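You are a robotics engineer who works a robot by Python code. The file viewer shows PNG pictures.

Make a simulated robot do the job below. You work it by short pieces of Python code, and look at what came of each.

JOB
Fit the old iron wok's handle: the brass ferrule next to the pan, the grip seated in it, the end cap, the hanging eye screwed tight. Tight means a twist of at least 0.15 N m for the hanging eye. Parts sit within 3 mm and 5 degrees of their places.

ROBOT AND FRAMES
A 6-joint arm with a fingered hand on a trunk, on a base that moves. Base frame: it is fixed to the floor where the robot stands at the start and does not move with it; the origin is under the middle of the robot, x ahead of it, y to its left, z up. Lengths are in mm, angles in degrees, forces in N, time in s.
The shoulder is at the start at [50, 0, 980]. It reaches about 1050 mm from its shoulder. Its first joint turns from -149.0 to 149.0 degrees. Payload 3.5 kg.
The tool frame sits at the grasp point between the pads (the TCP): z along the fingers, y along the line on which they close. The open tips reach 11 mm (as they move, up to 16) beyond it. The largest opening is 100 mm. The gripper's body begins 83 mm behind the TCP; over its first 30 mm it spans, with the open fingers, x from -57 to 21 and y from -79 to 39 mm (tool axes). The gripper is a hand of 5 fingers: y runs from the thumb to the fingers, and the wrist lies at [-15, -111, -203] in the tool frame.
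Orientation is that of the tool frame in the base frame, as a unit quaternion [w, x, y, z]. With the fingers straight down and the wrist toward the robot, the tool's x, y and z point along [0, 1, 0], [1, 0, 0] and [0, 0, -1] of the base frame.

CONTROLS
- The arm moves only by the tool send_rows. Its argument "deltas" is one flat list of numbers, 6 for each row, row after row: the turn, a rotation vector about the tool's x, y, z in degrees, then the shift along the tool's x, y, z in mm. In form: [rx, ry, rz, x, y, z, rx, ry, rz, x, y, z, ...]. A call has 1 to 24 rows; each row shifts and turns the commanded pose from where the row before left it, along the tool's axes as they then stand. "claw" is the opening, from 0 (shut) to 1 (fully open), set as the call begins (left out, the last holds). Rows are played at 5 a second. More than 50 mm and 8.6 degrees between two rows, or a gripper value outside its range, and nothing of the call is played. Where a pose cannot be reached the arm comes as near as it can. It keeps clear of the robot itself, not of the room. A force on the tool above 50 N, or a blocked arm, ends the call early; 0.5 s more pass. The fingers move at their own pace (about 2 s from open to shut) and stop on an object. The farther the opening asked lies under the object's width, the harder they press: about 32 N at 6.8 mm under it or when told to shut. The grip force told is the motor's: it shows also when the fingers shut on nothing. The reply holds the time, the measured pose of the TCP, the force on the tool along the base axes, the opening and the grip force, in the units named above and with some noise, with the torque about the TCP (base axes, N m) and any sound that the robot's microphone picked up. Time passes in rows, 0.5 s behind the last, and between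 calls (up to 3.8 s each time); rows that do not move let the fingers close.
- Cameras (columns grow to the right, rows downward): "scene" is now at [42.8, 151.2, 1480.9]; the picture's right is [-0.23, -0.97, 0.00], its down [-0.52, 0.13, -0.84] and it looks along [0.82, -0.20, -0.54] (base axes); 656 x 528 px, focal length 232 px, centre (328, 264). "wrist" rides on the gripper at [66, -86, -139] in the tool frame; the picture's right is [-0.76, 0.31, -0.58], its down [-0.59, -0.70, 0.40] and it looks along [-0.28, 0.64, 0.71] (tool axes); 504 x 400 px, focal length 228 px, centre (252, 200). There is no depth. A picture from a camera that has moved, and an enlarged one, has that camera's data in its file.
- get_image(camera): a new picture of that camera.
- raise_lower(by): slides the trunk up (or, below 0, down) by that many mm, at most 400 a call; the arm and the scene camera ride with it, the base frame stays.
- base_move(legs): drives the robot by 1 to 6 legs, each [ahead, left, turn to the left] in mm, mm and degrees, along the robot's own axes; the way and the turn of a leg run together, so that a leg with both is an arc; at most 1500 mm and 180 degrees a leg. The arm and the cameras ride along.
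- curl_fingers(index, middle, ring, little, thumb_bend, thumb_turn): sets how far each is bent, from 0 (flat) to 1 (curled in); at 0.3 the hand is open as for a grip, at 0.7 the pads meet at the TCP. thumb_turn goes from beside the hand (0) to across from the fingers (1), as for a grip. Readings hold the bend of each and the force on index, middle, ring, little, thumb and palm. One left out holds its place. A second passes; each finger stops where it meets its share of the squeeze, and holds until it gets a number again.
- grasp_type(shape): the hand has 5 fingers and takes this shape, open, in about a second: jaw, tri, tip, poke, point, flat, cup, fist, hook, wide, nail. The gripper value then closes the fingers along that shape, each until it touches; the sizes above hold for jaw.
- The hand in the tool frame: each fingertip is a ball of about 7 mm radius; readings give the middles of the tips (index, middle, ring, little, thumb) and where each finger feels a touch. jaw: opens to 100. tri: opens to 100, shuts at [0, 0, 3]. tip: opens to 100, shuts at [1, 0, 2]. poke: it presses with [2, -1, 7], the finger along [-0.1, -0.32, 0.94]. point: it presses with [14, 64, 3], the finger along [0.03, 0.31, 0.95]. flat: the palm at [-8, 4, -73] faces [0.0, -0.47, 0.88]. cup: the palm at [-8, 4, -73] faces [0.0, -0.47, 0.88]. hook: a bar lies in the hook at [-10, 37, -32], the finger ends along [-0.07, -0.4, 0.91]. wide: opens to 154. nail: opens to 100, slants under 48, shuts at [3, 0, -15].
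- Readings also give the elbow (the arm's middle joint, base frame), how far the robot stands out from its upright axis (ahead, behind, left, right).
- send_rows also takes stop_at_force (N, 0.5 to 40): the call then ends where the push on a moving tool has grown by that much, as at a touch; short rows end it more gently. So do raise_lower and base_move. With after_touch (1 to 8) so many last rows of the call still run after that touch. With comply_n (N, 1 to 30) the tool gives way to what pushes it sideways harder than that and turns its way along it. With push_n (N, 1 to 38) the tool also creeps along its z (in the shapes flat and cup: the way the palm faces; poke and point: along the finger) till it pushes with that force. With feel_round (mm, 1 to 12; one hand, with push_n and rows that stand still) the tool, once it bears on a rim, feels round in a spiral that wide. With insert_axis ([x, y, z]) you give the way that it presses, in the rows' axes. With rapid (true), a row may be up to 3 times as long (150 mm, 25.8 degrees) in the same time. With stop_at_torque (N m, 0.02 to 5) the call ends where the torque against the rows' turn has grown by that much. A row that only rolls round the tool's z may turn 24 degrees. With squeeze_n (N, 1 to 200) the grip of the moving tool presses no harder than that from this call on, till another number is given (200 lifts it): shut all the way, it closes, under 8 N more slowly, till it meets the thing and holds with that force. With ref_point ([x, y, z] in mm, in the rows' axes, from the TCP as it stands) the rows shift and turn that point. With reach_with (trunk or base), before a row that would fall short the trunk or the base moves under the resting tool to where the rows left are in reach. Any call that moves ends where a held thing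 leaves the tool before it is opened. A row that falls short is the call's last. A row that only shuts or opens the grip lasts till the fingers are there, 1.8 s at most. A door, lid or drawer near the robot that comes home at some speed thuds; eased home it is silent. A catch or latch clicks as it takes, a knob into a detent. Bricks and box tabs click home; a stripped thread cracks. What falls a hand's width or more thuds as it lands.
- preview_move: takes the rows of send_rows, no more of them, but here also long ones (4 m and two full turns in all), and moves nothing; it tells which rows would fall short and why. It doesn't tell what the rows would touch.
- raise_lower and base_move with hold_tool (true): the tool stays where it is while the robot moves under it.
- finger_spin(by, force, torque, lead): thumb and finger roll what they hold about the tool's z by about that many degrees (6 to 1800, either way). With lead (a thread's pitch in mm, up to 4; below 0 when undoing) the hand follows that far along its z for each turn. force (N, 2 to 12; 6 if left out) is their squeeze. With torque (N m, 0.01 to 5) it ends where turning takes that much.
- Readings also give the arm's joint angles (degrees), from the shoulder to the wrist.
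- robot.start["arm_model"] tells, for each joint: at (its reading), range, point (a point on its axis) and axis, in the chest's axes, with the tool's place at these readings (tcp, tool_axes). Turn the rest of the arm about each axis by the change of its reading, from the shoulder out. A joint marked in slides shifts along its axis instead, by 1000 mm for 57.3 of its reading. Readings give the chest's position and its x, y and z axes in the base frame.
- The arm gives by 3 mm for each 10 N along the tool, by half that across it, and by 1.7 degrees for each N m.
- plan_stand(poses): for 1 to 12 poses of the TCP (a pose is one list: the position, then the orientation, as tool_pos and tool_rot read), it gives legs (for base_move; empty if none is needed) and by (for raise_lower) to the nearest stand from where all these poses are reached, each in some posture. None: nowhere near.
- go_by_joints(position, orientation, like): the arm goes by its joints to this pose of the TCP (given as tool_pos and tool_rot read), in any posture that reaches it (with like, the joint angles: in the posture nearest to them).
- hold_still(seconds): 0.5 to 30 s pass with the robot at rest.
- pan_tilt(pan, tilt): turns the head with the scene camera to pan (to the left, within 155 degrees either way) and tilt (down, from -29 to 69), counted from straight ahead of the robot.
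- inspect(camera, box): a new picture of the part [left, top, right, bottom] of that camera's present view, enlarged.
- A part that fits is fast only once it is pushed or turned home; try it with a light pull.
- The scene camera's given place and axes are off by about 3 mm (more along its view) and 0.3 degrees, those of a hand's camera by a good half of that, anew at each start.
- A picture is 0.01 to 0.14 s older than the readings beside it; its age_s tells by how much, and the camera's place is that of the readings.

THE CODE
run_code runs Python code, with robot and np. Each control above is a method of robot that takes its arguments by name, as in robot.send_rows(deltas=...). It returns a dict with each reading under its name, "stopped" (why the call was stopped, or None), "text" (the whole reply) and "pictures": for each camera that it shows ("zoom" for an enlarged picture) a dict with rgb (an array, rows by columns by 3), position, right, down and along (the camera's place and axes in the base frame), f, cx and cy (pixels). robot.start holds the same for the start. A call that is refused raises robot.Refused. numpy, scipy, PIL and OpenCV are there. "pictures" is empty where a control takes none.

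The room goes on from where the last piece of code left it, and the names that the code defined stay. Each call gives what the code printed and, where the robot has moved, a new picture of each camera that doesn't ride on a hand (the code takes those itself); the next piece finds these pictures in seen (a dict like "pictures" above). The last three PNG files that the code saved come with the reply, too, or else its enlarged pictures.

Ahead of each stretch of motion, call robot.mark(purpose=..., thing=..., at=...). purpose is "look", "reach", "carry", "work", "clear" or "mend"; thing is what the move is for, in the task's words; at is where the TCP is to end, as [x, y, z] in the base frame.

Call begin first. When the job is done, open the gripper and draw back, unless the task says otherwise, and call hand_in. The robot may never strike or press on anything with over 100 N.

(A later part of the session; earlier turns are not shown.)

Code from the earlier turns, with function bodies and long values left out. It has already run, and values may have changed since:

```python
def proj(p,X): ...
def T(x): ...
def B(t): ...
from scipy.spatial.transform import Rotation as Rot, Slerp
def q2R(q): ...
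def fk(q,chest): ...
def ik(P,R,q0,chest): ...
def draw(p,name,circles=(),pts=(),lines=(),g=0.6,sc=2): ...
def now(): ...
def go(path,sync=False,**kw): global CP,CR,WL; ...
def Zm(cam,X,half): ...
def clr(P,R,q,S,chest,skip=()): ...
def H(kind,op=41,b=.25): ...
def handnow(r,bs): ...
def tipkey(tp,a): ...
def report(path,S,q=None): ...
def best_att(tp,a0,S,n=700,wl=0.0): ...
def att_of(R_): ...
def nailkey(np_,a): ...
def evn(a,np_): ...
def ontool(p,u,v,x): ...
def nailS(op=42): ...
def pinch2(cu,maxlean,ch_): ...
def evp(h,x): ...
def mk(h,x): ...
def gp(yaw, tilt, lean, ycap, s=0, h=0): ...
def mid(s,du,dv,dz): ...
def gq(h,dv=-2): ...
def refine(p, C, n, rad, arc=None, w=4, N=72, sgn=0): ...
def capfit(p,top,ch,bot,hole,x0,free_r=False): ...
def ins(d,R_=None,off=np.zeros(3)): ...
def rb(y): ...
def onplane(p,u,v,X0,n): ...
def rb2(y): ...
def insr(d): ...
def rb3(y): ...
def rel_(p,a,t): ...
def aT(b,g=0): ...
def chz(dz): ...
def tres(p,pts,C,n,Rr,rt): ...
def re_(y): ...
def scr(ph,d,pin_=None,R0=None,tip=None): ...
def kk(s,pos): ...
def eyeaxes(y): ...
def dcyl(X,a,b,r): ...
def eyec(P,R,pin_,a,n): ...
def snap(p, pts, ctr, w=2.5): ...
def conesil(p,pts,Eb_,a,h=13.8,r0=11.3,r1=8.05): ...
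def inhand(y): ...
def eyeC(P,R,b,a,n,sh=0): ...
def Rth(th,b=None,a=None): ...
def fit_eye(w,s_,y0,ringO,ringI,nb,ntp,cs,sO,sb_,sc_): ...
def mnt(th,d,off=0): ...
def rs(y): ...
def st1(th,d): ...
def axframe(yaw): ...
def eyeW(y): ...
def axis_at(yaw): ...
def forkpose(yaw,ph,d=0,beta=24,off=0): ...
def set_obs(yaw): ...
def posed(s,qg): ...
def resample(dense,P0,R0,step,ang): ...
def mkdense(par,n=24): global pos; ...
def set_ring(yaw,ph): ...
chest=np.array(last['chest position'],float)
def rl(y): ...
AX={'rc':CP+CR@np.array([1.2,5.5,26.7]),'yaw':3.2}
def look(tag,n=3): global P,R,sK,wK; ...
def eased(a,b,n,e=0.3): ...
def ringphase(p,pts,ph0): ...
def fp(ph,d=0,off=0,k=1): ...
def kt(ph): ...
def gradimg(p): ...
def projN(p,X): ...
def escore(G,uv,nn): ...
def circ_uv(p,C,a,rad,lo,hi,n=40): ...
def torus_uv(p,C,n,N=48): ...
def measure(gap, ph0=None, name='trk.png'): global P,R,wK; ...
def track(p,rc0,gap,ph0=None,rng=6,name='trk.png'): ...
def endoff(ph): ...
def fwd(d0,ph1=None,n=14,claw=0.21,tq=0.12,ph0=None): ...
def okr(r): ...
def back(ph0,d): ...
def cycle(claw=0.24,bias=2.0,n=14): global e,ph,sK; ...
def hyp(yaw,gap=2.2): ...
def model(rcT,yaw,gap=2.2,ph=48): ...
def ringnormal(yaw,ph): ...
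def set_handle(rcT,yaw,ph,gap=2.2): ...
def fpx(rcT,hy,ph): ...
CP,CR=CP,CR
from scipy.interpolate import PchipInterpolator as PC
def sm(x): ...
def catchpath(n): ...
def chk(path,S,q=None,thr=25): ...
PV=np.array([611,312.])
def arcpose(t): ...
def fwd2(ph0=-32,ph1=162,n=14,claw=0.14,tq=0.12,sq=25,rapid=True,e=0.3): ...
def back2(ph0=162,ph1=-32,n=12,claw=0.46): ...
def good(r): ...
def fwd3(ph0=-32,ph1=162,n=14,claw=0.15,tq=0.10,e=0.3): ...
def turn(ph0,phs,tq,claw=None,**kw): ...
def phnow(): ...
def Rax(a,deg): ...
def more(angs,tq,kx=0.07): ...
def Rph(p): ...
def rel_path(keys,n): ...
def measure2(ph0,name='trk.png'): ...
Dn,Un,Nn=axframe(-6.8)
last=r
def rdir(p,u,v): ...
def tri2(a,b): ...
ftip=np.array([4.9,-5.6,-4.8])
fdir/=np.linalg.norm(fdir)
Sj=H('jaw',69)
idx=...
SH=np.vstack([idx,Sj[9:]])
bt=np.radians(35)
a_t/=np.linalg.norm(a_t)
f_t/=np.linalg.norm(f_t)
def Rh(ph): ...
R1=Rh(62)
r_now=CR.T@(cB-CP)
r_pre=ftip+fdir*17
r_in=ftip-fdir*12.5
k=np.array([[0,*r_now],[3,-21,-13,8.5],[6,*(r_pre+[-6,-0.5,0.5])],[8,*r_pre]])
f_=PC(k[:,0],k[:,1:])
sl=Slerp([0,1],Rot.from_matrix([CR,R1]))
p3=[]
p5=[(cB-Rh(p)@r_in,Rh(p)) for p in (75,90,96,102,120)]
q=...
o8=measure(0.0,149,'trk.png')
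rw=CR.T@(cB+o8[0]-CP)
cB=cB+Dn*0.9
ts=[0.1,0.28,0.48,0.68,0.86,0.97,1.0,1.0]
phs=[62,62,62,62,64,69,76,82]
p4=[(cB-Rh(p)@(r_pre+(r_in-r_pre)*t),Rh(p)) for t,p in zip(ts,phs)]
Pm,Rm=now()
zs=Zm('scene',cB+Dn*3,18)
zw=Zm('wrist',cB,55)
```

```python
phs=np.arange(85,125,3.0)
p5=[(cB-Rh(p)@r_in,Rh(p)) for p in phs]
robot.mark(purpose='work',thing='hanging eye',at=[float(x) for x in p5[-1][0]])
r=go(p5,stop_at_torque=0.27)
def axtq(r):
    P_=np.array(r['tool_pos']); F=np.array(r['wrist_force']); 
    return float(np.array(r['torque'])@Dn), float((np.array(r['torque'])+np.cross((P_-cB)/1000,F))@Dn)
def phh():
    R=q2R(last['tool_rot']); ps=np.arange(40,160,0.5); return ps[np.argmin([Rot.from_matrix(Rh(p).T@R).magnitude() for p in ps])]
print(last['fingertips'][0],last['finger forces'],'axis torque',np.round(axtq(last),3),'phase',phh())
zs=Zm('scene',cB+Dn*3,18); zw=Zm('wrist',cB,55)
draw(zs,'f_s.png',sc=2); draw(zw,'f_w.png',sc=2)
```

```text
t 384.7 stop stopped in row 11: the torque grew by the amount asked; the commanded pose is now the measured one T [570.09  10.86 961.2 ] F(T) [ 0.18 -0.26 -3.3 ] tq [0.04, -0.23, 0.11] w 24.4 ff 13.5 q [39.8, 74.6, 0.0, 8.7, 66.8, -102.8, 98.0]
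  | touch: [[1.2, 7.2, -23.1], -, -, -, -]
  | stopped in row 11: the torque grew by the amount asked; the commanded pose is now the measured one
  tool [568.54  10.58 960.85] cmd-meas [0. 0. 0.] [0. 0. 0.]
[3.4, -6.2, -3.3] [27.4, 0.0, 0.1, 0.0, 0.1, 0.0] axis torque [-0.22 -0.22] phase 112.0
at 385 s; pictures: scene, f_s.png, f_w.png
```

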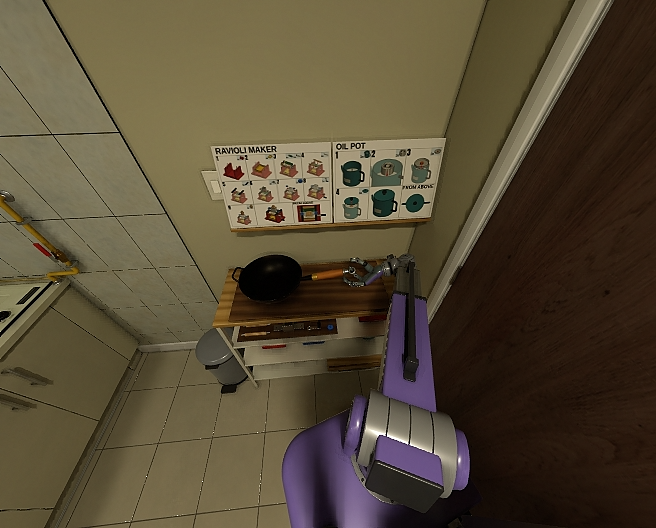

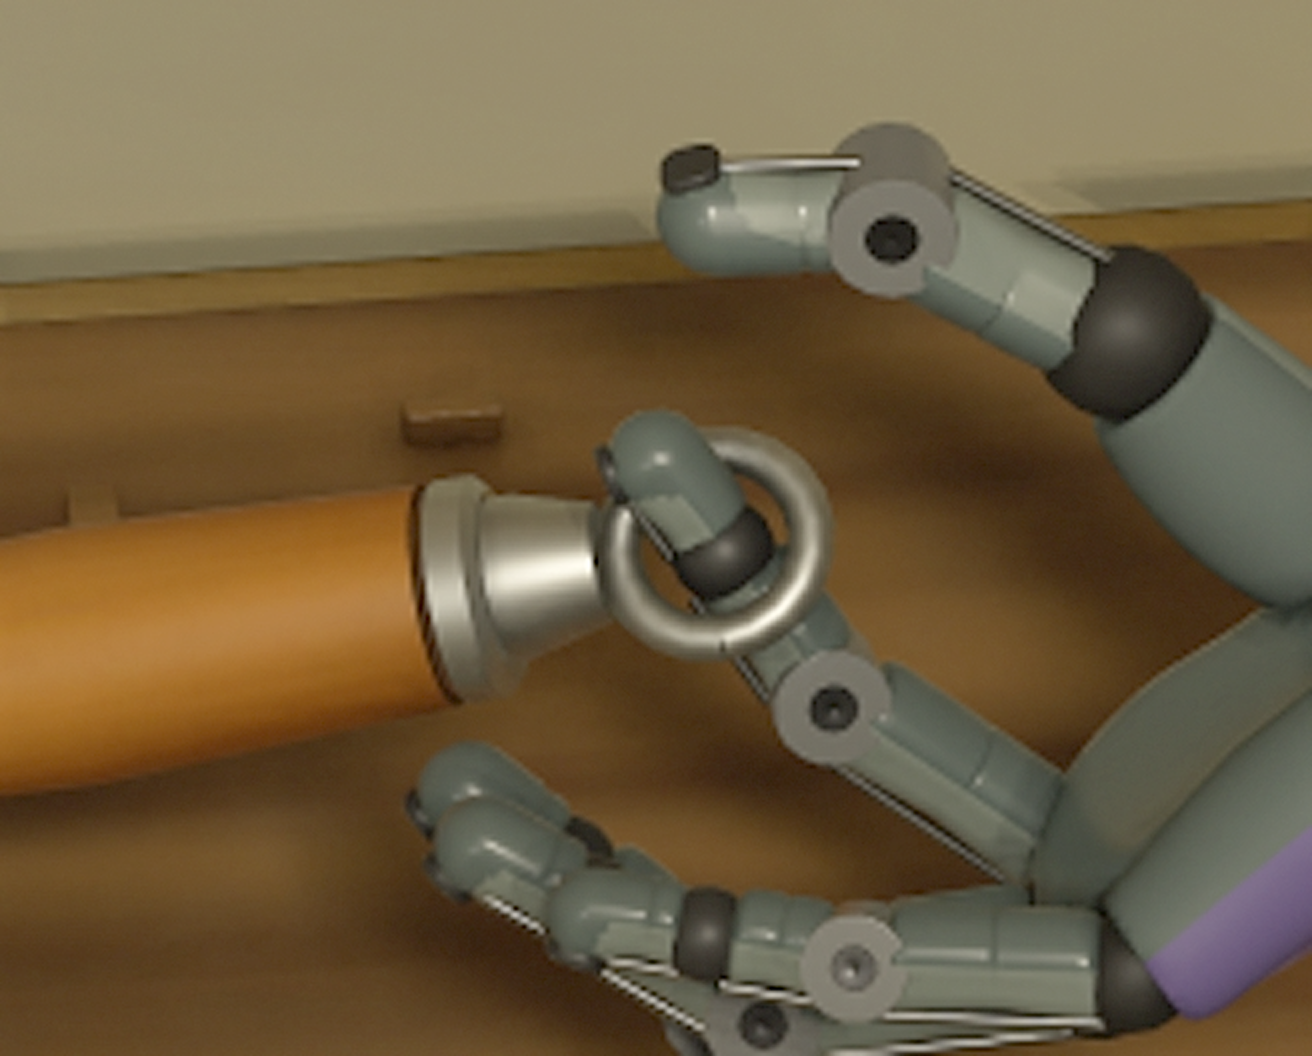

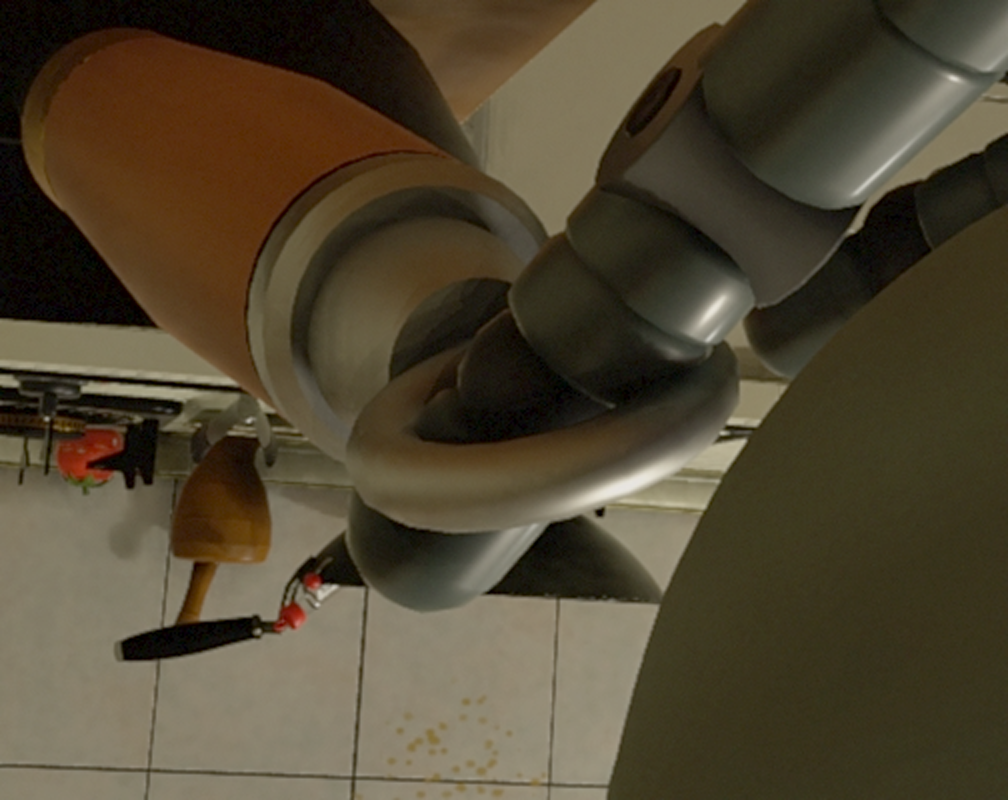

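```python
r=robot.hold_still(seconds=0.5); print(r['torque'],r['wrist_force'],r['finger forces'],'axis torque',np.round(axtq(r),3))
cB=CP+CR@r_in; AX['rc']=cB.copy(); print(T(cB))
o9=measure(0.0,154,'trk.png'); print(o9[1],'ring in tool',(CR.T@(cB+o9[0]-CP)).round(1),r_in.round(1))
c0=T(cB); c0[2]-=0.5; rad=np.hypot(*(c0[:2]-PV)); a0=np.arcsin((c0[0]-PV[0])/rad); a1=np.radians(-1.5)
def carc(t): a=a0+(a1-a0)*t; return B([PV[0]+rad*np.sin(a),PV[1]-rad*np.cos(a),c0[2]])
phs=[110,105,98,90,82,75,70,67,66]; ts=[0,0,0.04,0.17,0.38,0.62,0.83,0.96,1.0]
p6=[(carc(t)-Rh(p)@r_in,Rh(p)) for p,t in zip(phs,ts)]
cF=carc(1.0)+B([2.0,0,0])   # the ring is pushed ahead of the finger's middle by less than this
cF=carc(1.0)-B([1.8,0,0])
R6=Rh(66)
p7=[(cF-R6@(r_in+(r_pre-r_in)*t),R6) for t in (0.05,0.22,0.48,0.74,0.92,1.0)]
set_handle(T(cF),-1.8,154,0.0)
q=np.array(last['joint angles'],float)
for P,R in p6[-1:]+p7:
    o=ik(P,R,q,chest); q=o[0]; print(T(P).round(0),q.round(0),{k:round(v,1) for k,v in clr(P,R,q,SH,chest).items() if v<35})
# retreat toward the robot
Pe=p7[-1][0]
keys=np.array([[0,0,0,0],[2,-14,-8,-4],[4,-50,-18,0],[7,-135,-15,35],[9,-165,-10,50]],float); g_=PC(keys[:,0],keys[:,1:])
p8=[(Pe+B(g_(i)),R6) for i in range(1,10)]
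for i,(P,R) in enumerate(p8):
    o=ik(P,R,q,chest); q=o[0]; print(T(P).round(0),q.round(0),round(o[1],2),{k:round(v,1) for k,v in clr(P,R,q,np.vstack([SH,H('jaw',100),H('jaw',60)]),chest).items() if v<45})
```

```text
[0.02, -0.25, 0.09] [-0.6, -0.2, -3.0] [27.5, 0.0, 0.1, 0.0, 0.1, 0.0] axis torque [-0.24 -0.24]
[567.94  -2.99 952.57]
offset U,N -1.8 0.8 ring phase 155.0 0.0313 0.0255
155.0 ring in tool [  4.1   2.3 -14.6] [  6.1   2.1 -14.5]
[595.   7. 956.] [  39.   75.    0.   11.   65. -100.   52.] {'tang': 4.3, 'eye': 0.9, 'grip': 2.4, 'cap': 4.5}
[594.   7. 955.] [  39.   75.    0.   11.   65. -100.   52.] {'tang': 4.7, 'eye': 1.5, 'grip': 4.1, 'cap': 6.2}
[595.   4. 951.] [  39.   74.    0.   11.   65. -100.   52.] {'tang': 6.2, 'eye': 2.2, 'grip': 8.2, 'cap': 10.1}
[598.  -1. 946.] [  39.   74.    0.   12.   65. -100.   52.] {'tang': 8.6, 'eye': 2.2, 'grip': 14.9, 'cap': 16.4}
[600.  -5. 940.] [  40.   74.    0.   12.   65. -100.   51.] {'tang': 11.0, 'eye': 3.1, 'grip': 21.9, 'cap': 23.0}
[602.  -8. 936.] [  40.   73.    0.   12.   65. -100.   51.] {'tang': 13.1, 'eye': 5.9, 'grip': 26.9, 'cap': 26.3}
[603. -10. 934.] [  40.   73.    0.   12.   65. -100.   51.] {'tang': 14.4, 'eye': 7.6, 'grip': 29.1, 'cap': 27.1}
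[598. -13. 931.] [  40.   73.    0.   12.   65. -100.   50.] 0.0 {'tang': 18.0, 'board': 40.9, 'eye': 4.8, 'grip': 28.2, 'cap': 27.4}
[589. -18. 930.] [  41.   73.    0.   12.   64. -101.   50.] 0.0 {'tang': 23.2, 'side': 42.4, 'board': 39.9, 'eye': 7.2, 'grip': 31.0, 'cap': 29.3}
[574. -24. 931.] [  42.   73.    0.   11.   64. -102.   49.] 0.0 {'tang': 33.4, 'side': 36.3, 'board': 41.1, 'eye': 14.4, 'grip': 36.6, 'cap': 33.8}
[553. -28. 934.] [  43.   72.    0.   10.   63. -102.   48.] 0.0 {'tang': 43.6, 'side': 32.5, 'board': 43.9, 'eye': 30.7, 'cap': 42.6}
[525. -27. 943.] [  44.   72.    0.    9.   63. -103.   48.] 0.0 {'side': 33.0}
[493. -26. 957.] [  46.   73.    0.    7.   63. -105.   48.] 0.0 {'side': 34.1}
[468. -25. 969.] [  47.   73.    0.    5.   62. -106.   48.] 0.0 {'side': 35.6}
[450. -22. 977.] [  48.   74.    0.    4.   62. -107.   48.] 0.0 {'side': 37.7}
[438. -20. 984.] [  48.   74.    0.    4.   62. -107.   48.] 0.0 {'side': 40.6}
at 385 s; pictures: scene, trk.png
```

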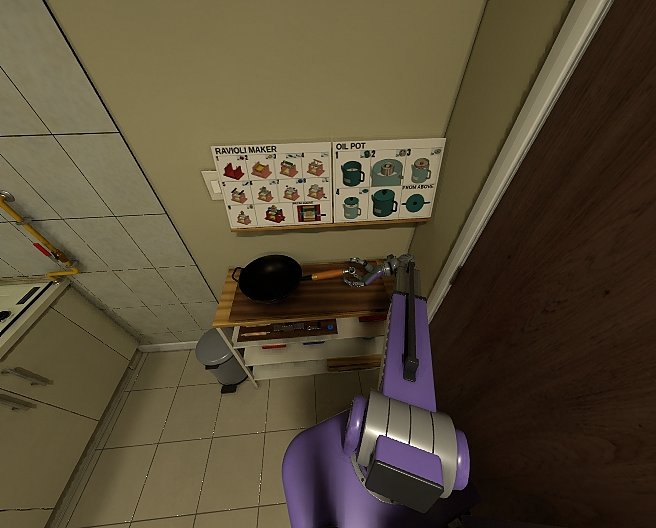

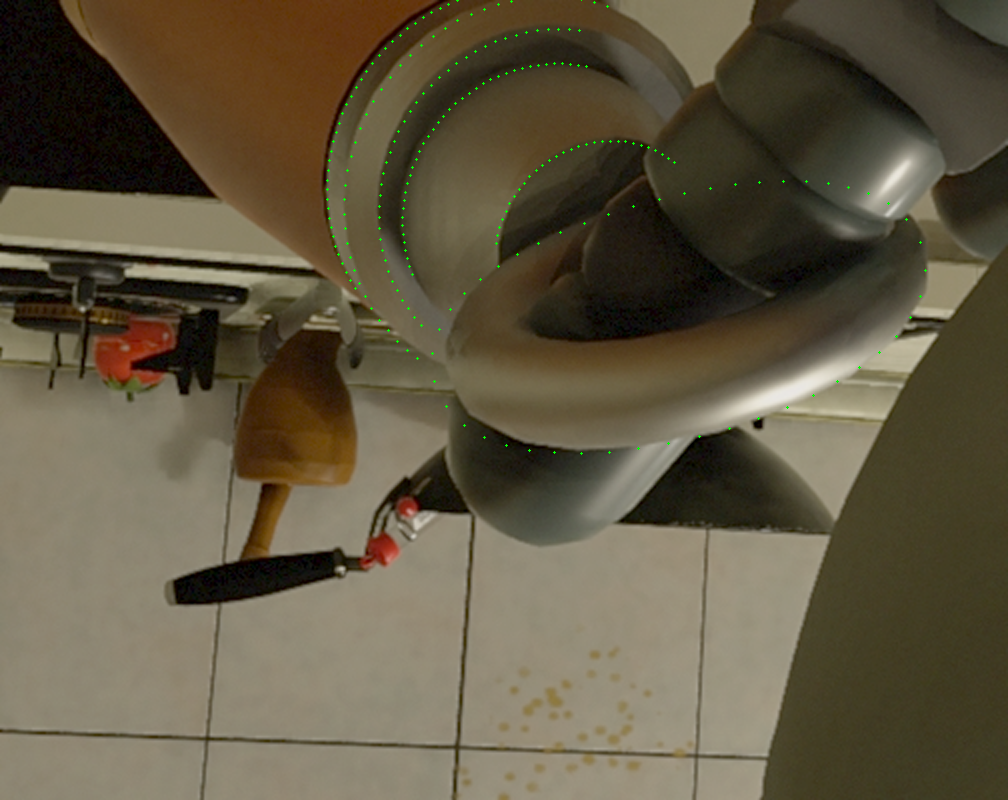

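```python
c0[2]=953.0
p6=[(carc(t)-Rh(p)@r_in,Rh(p)) for p,t in zip(phs,ts)]
cF=carc(1.0)+B([1.0,0,0])
p7=[(cF-B([1.0,0,0])-R6@(r_in+(r_pre-r_in)*t),R6) for t in (0.05,0.22,0.48,0.74,0.92,1.0)]
# the ring is pushed ahead on the wall side of the finger: lead the finger by 1.5 mm more while it leaves
p7=[(P+B([1.2,0,0]),R) for P,R in p7]
robot.mark(purpose='clear',thing='hanging eye',at=[float(x) for x in p7[-1][0]])
r=go(p6+p7); print(last['fingertips'][0],last['finger forces'])
zs=Zm('scene',cF+Dn*3,18); zw=Zm('wrist',cF,55)
draw(zs,'f_s.png',sc=2); draw(zw,'f_w.png',sc=2)
print(last['elbow'],T(np.array(last['elbow'])))
o=fk(np.array(last['joint angles'],float),chest); print(type(o),len(o),[np.shape(x) for x in o])
```

```text
t 388.4 stop None T [607.09  -9.78 935.2 ] F(T) [-0.91  0.24 -0.9 ] tq [-0.01, -0.01, -0.03] w 22.6 ff 0.1 q [39.9, 73.5, 0.0, 12.5, 64.9, -100.2, 51.1]
  tool [606.53  -9.8  934.92] cmd-meas [-0.83  0.24  0.05] [-0.01 -0.17 -0.31]
[6.0, -6.4, -5.3] [0.0, 0.0, 0.1, 0.1, 0.0, 0.0]
[411.2, -331.6, 1009.9] [ 490.51 -196.08 1009.9 ]
<class 'tuple'> 3 [(3,), (3, 3), (7, 3)]
at 388 s; pictures: scene, f_s.png, f_w.png
```

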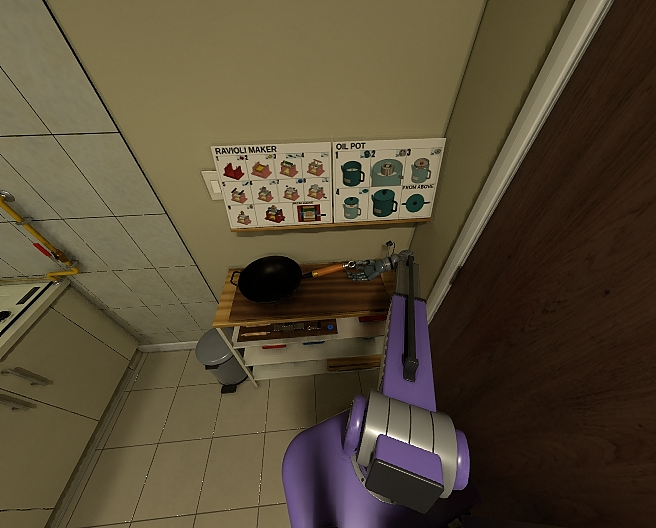

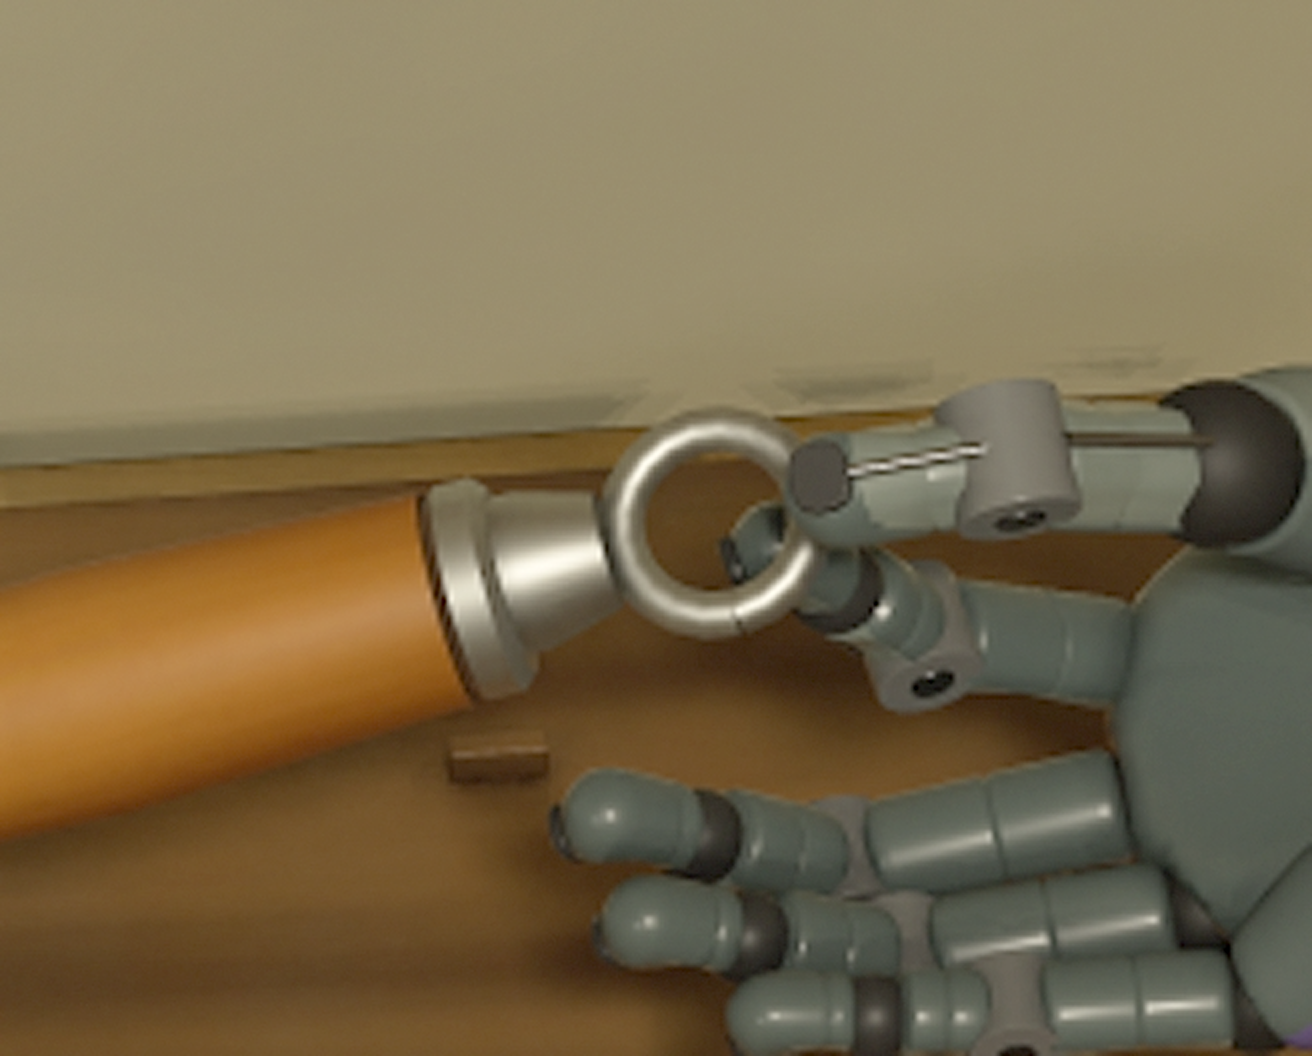

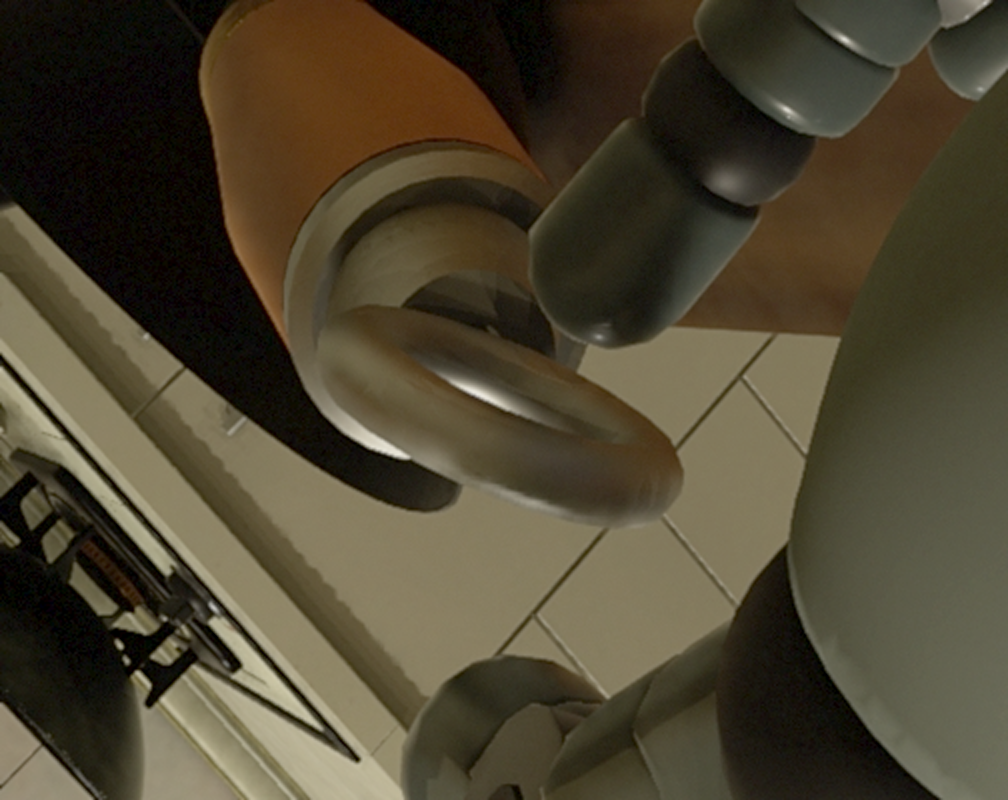

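```python
AX.update(yaw=-1.3); Dn,Un,Nn=axframe(-1.3)
AX['rc']=CP+CR@r_pre
o10=measure(0.0,155,'trk.png'); cF=AX['rc']+o10[0]; print(T(cF),'phase',o10[1])
set_handle(T(cF),-1.3,155,0.0)
Pe=CP.copy()
keys=np.array([[0,0,0,0],[2,-13,-8,-5],[4,-48,-13,-2],[7,-130,-2,32],[9,-160,6,46]],float); g_=PC(keys[:,0],keys[:,1:])
p8=[(Pe+B(g_(i)),CR.copy()) for i in range(1,10)]
q=np.array(last['joint angles'],float)
for i,(P,R) in enumerate(p8):
    o=ik(P,R,q,chest); q=o[0]; J=fk(q,chest)[2]
    print(T(P).round(0),q.round(0),round(o[1],2),'elbow',T(J[3]).round(0),{k:round(v,1) for k,v in clr(P,R,q,np.vstack([SH,H('jaw',100),H('jaw',60)]),chest).items() if v<45})
```

```text
offset U,N -0.6 -0.1 ring phase 152.0 0.025 0.0302
[603.28  -5.83 952.91] phase 152.0
[601. -14. 931.] [  40.   73.    0.   12.   65. -100.   50.] 0.0 elbow [ 488. -202. 1007.] {'tang': 18.7, 'board': 41.2, 'eye': 3.9, 'grip': 29.3, 'cap': 28.5}
[593. -18. 930.] [  41.   73.    0.   12.   64. -101.   50.] 0.0 elbow [ 485. -207. 1004.] {'tang': 23.0, 'side': 42.4, 'board': 39.8, 'eye': 8.3, 'grip': 31.7, 'cap': 30.2}
[578. -21. 931.] [  42.   73.    0.   11.   64. -101.   49.] 0.0 elbow [ 481. -213. 1002.] {'tang': 30.0, 'side': 39.1, 'board': 40.7, 'eye': 12.3, 'grip': 34.5, 'cap': 32.4}
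[558. -23. 933.] [  43.   72.    0.   10.   64. -102.   49.] 0.0 elbow [ 476. -221.  999.] {'tang': 41.1, 'side': 37.5, 'board': 42.8, 'eye': 26.6, 'grip': 41.3, 'cap': 39.2}
[531. -21. 941.] [  44.   72.    0.    9.   63. -103.   48.] 0.0 elbow [ 472. -229. 1000.] {'side': 39.5}
[501. -16. 955.] [  44.   73.    0.    7.   63. -104.   48.] 0.0 elbow [ 469. -238. 1004.] {'side': 44.0}
[476. -12. 967.] [  45.   73.    0.    6.   63. -105.   48.] 0.0 elbow [ 467. -246. 1008.] {}
[458.  -8. 975.] [  46.   73.    0.    4.   63. -105.   48.] 0.0 elbow [ 465. -250. 1010.] {}
[446.  -4. 981.] [  46.   74.    0.    4.   63. -105.   48.] 0.0 elbow [ 464. -253. 1013.] {}
at 388 s; pictures: trk.png
```

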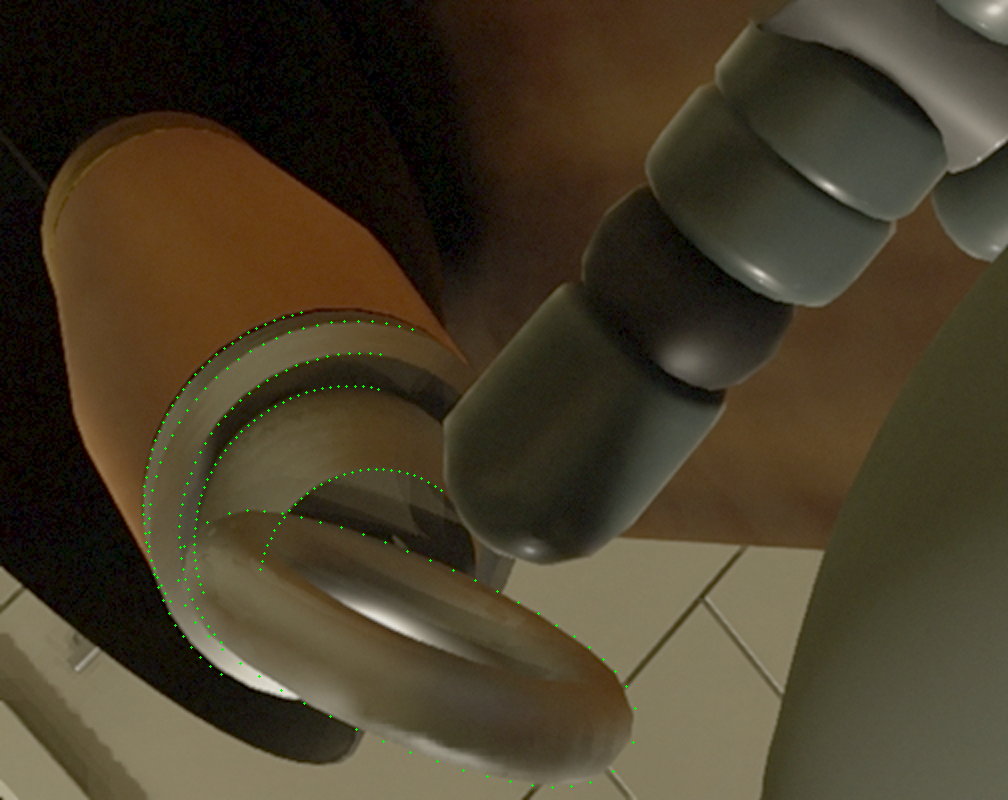

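```python
keys=np.array([[0,0,0,0],[2,-13,-7,-6],[4,-48,-6,-3],[7,-118,32,32],[9,-140,56,46]],float); g_=PC(keys[:,0],keys[:,1:])
p8=[(Pe+B(g_(i)),CR.copy()) for i in range(1,10)]
q=np.array(last['joint angles'],float)
for i,(P,R) in enumerate(p8):
    o=ik(P,R,q,chest); q=o[0]; J=fk(q,chest)[2]
    print(T(P).round(0),q.round(0),round(o[1],2),'elbow',T(J[3]).round(0),{k:round(v,1) for k,v in clr(P,R,q,np.vstack([SH,H('jaw',100),H('jaw',60)]),chest).items() if v<60})
```

```text
[601. -14. 931.] [  40.   73.    0.   12.   65. -100.   50.] 0.0 elbow [ 487. -202. 1007.] {'tang': 19.2, 'side': 45.4, 'board': 40.5, 'eye': 3.4, 'grip': 30.1, 'cap': 29.3}
[593. -17. 929.] [  41.   73.    0.   12.   64. -101.   50.] 0.0 elbow [ 485. -206. 1004.] {'tang': 22.1, 'side': 43.4, 'board': 38.8, 'eye': 8.3, 'grip': 31.6, 'cap': 30.4}
[578. -16. 930.] [  41.   72.    0.   11.   64. -101.   49.] 0.0 elbow [ 482. -210. 1001.] {'tang': 26.3, 'side': 43.7, 'board': 39.7, 'eye': 10.5, 'grip': 31.8, 'cap': 30.6}
[558. -16. 932.] [  42.   72.    0.   10.   64. -101.   49.] 0.0 elbow [ 478. -216.  998.] {'tang': 37.8, 'side': 44.5, 'board': 41.8, 'eye': 24.1, 'grip': 37.1, 'cap': 36.3}
[534.  -8. 940.] [  42.   72.    0.    9.   64. -102.   49.] 0.0 elbow [ 477. -219.  998.] {'tang': 48.5, 'side': 52.0, 'board': 50.1, 'eye': 41.9, 'grip': 44.4, 'cap': 44.8}
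[508.   7. 955.] [  42.   73.    0.    7.   64. -102.   49.] 0.0 elbow [ 479. -217. 1002.] {'eye': 58.1, 'grip': 59.2}
[488.  22. 967.] [  42.   73.    0.    5.   64. -101.   50.] 0.0 elbow [ 483. -212. 1007.] {}
[475.  35. 975.] [  41.   73.    0.    4.   64. -101.   50.] 0.0 elbow [ 486. -207. 1009.] {}
[466.  46. 981.] [  40.   74.    0.    3.   65. -100.   51.] 0.0 elbow [ 490. -200. 1012.] {}
at 388 s; pictures: none, as the robot has not moved
```

```python
robot.mark(purpose='clear',thing='wok handle',at=[float(x) for x in p8[-1][0]])
r=go(p8,claw=1.0); print(last['fingertips'],last['finger forces'])
z1=Zm('scene',cF+Dn*105,32); draw(z1,'g1.png',sc=2)
z2=Zm('scene',cF+Dn*175,10); draw(z2,'g2.png',sc=2)
z3=Zm('scene',B([611,250,860]),110); draw(z3,'g3.png',sc=2,circles=[(B([611.4,352,892]),np.array([0,0,1.]),140)])
```

```text
t 390.8 stop None T [466.72  48.64 982.  ] F(T) [-0.98  0.12 -0.9 ] tq [0.0, -0.04, 0.0] w 99.6 ff 0.2 q [40.1, 73.7, 0.0, 3.5, 64.8, -100.4, 51.2]
  tool [467.11  47.36 982.04] cmd-meas [-1.41 -0.93 -1.06] [ 0.09 -0.22 -0.22]
[[5.5, 54.3, 0.5], [-10.9, 57.7, 3.9], [-27.1, 58.2, 1.3], [-43.4, 53.9, -20.8], [0.3, -58.1, 3.3]] [0.0, 0.1, 0.0, 0.0, 0.0, 0.1]
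at 391 s; pictures: scene, g1.png, g2.png, g3.png
```

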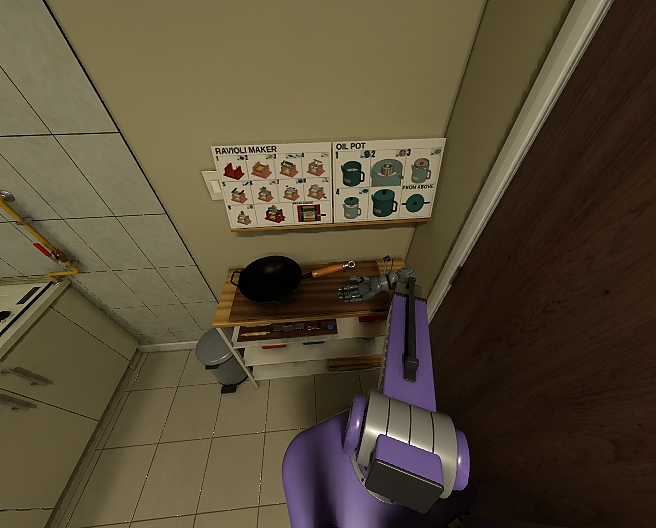

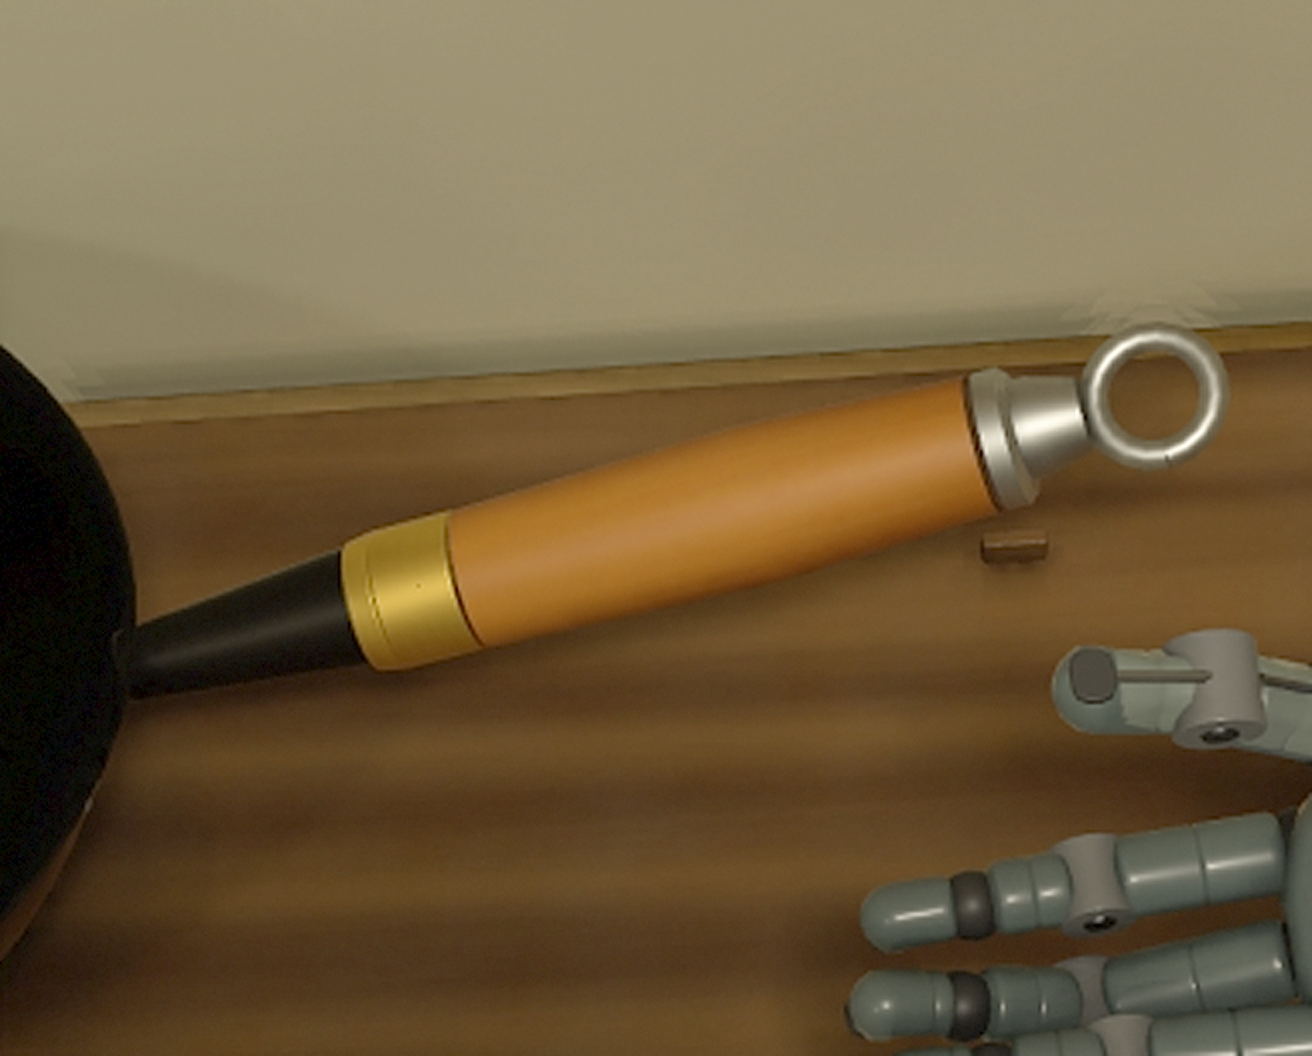

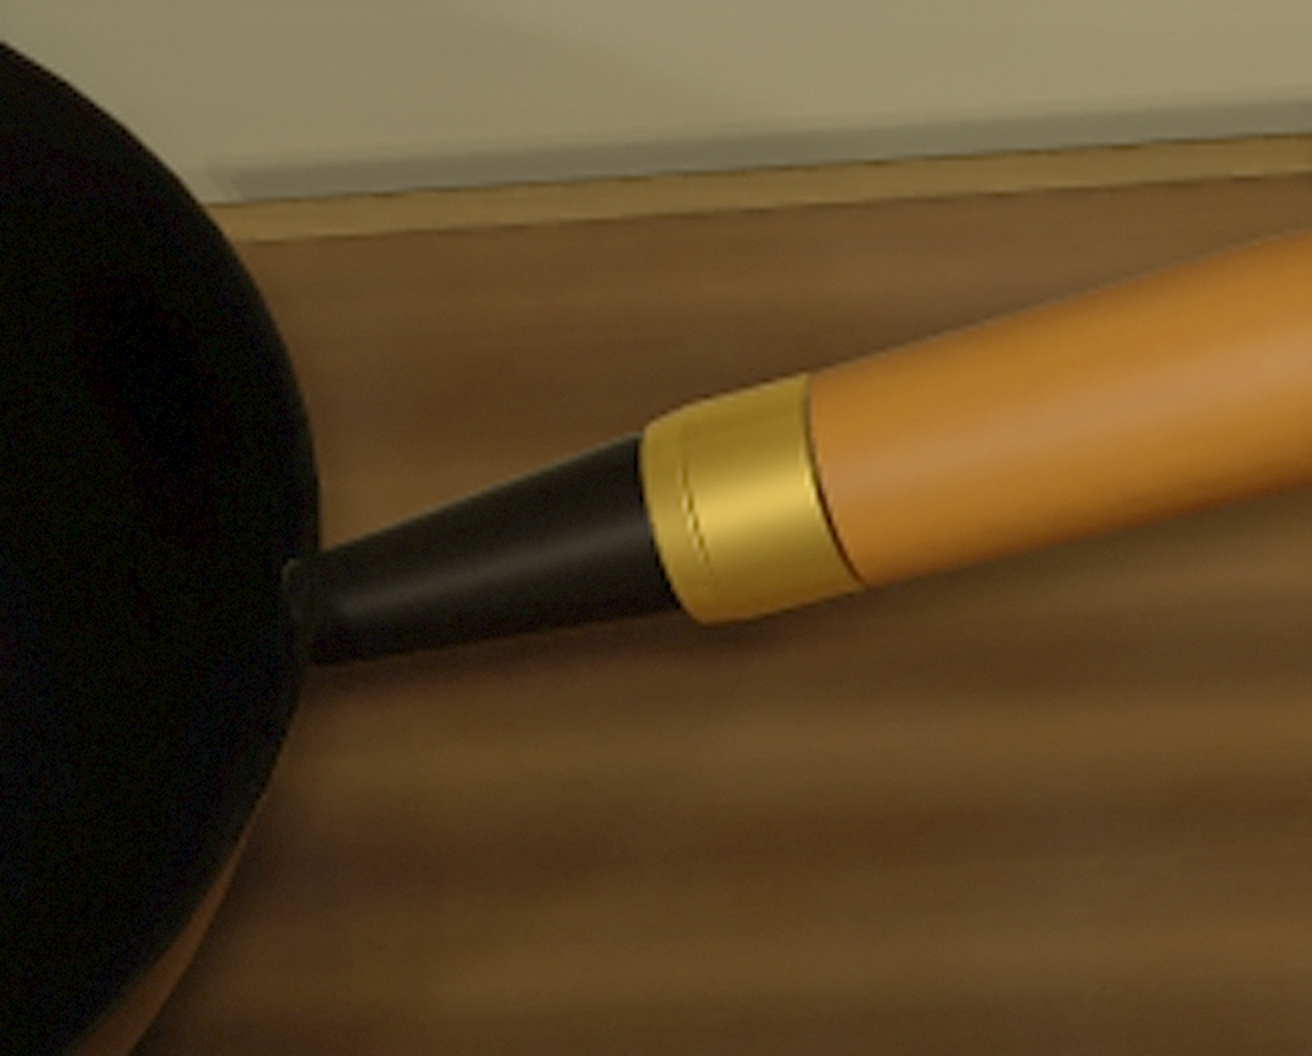

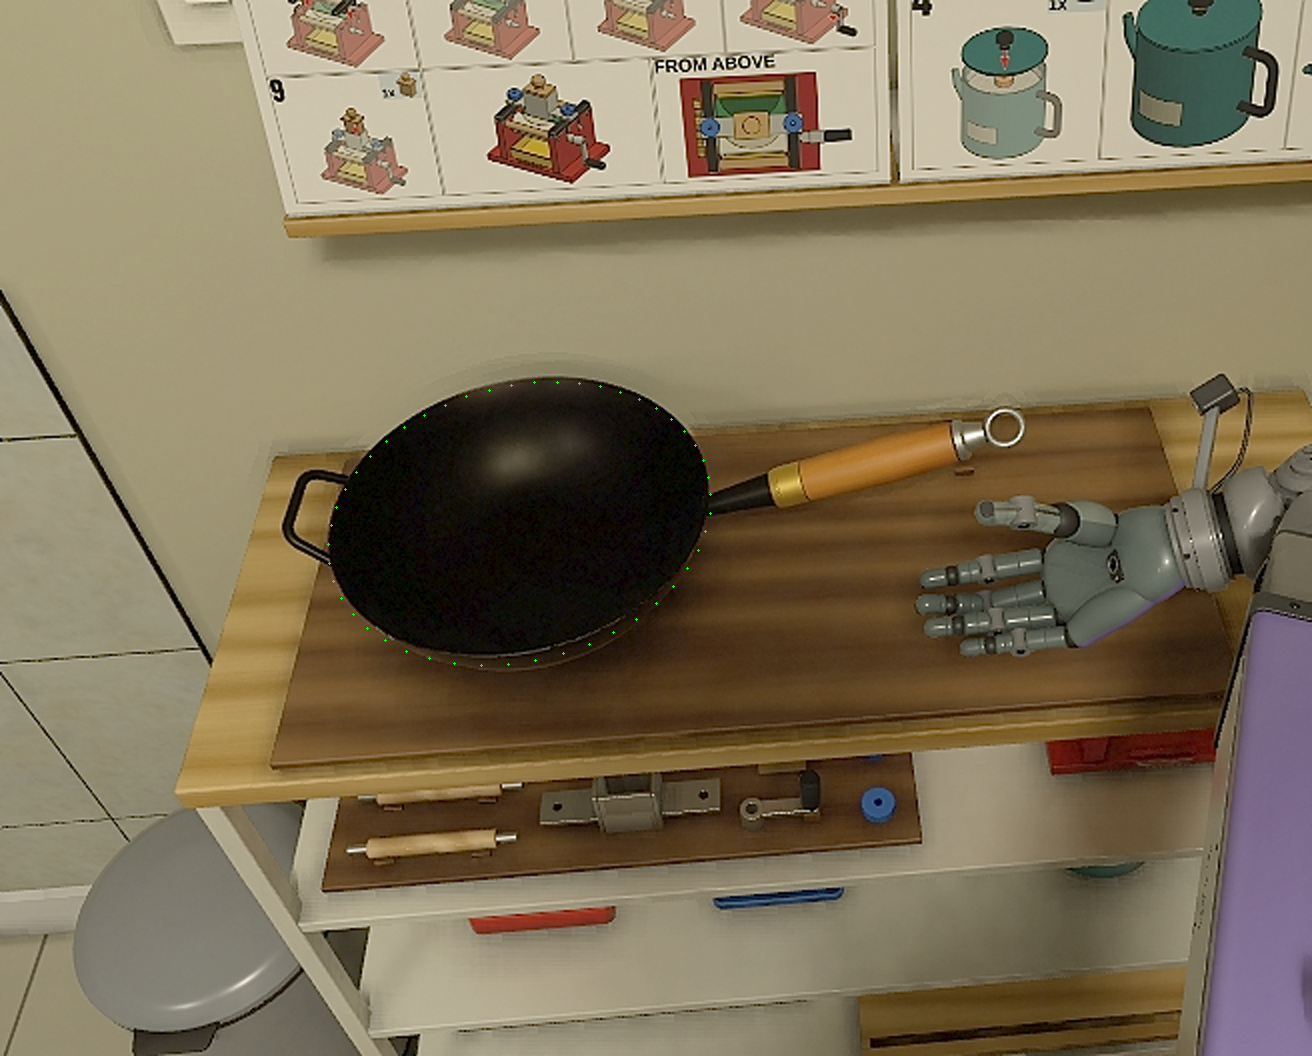

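Request:
hand_in()

```text
Handed in.
```

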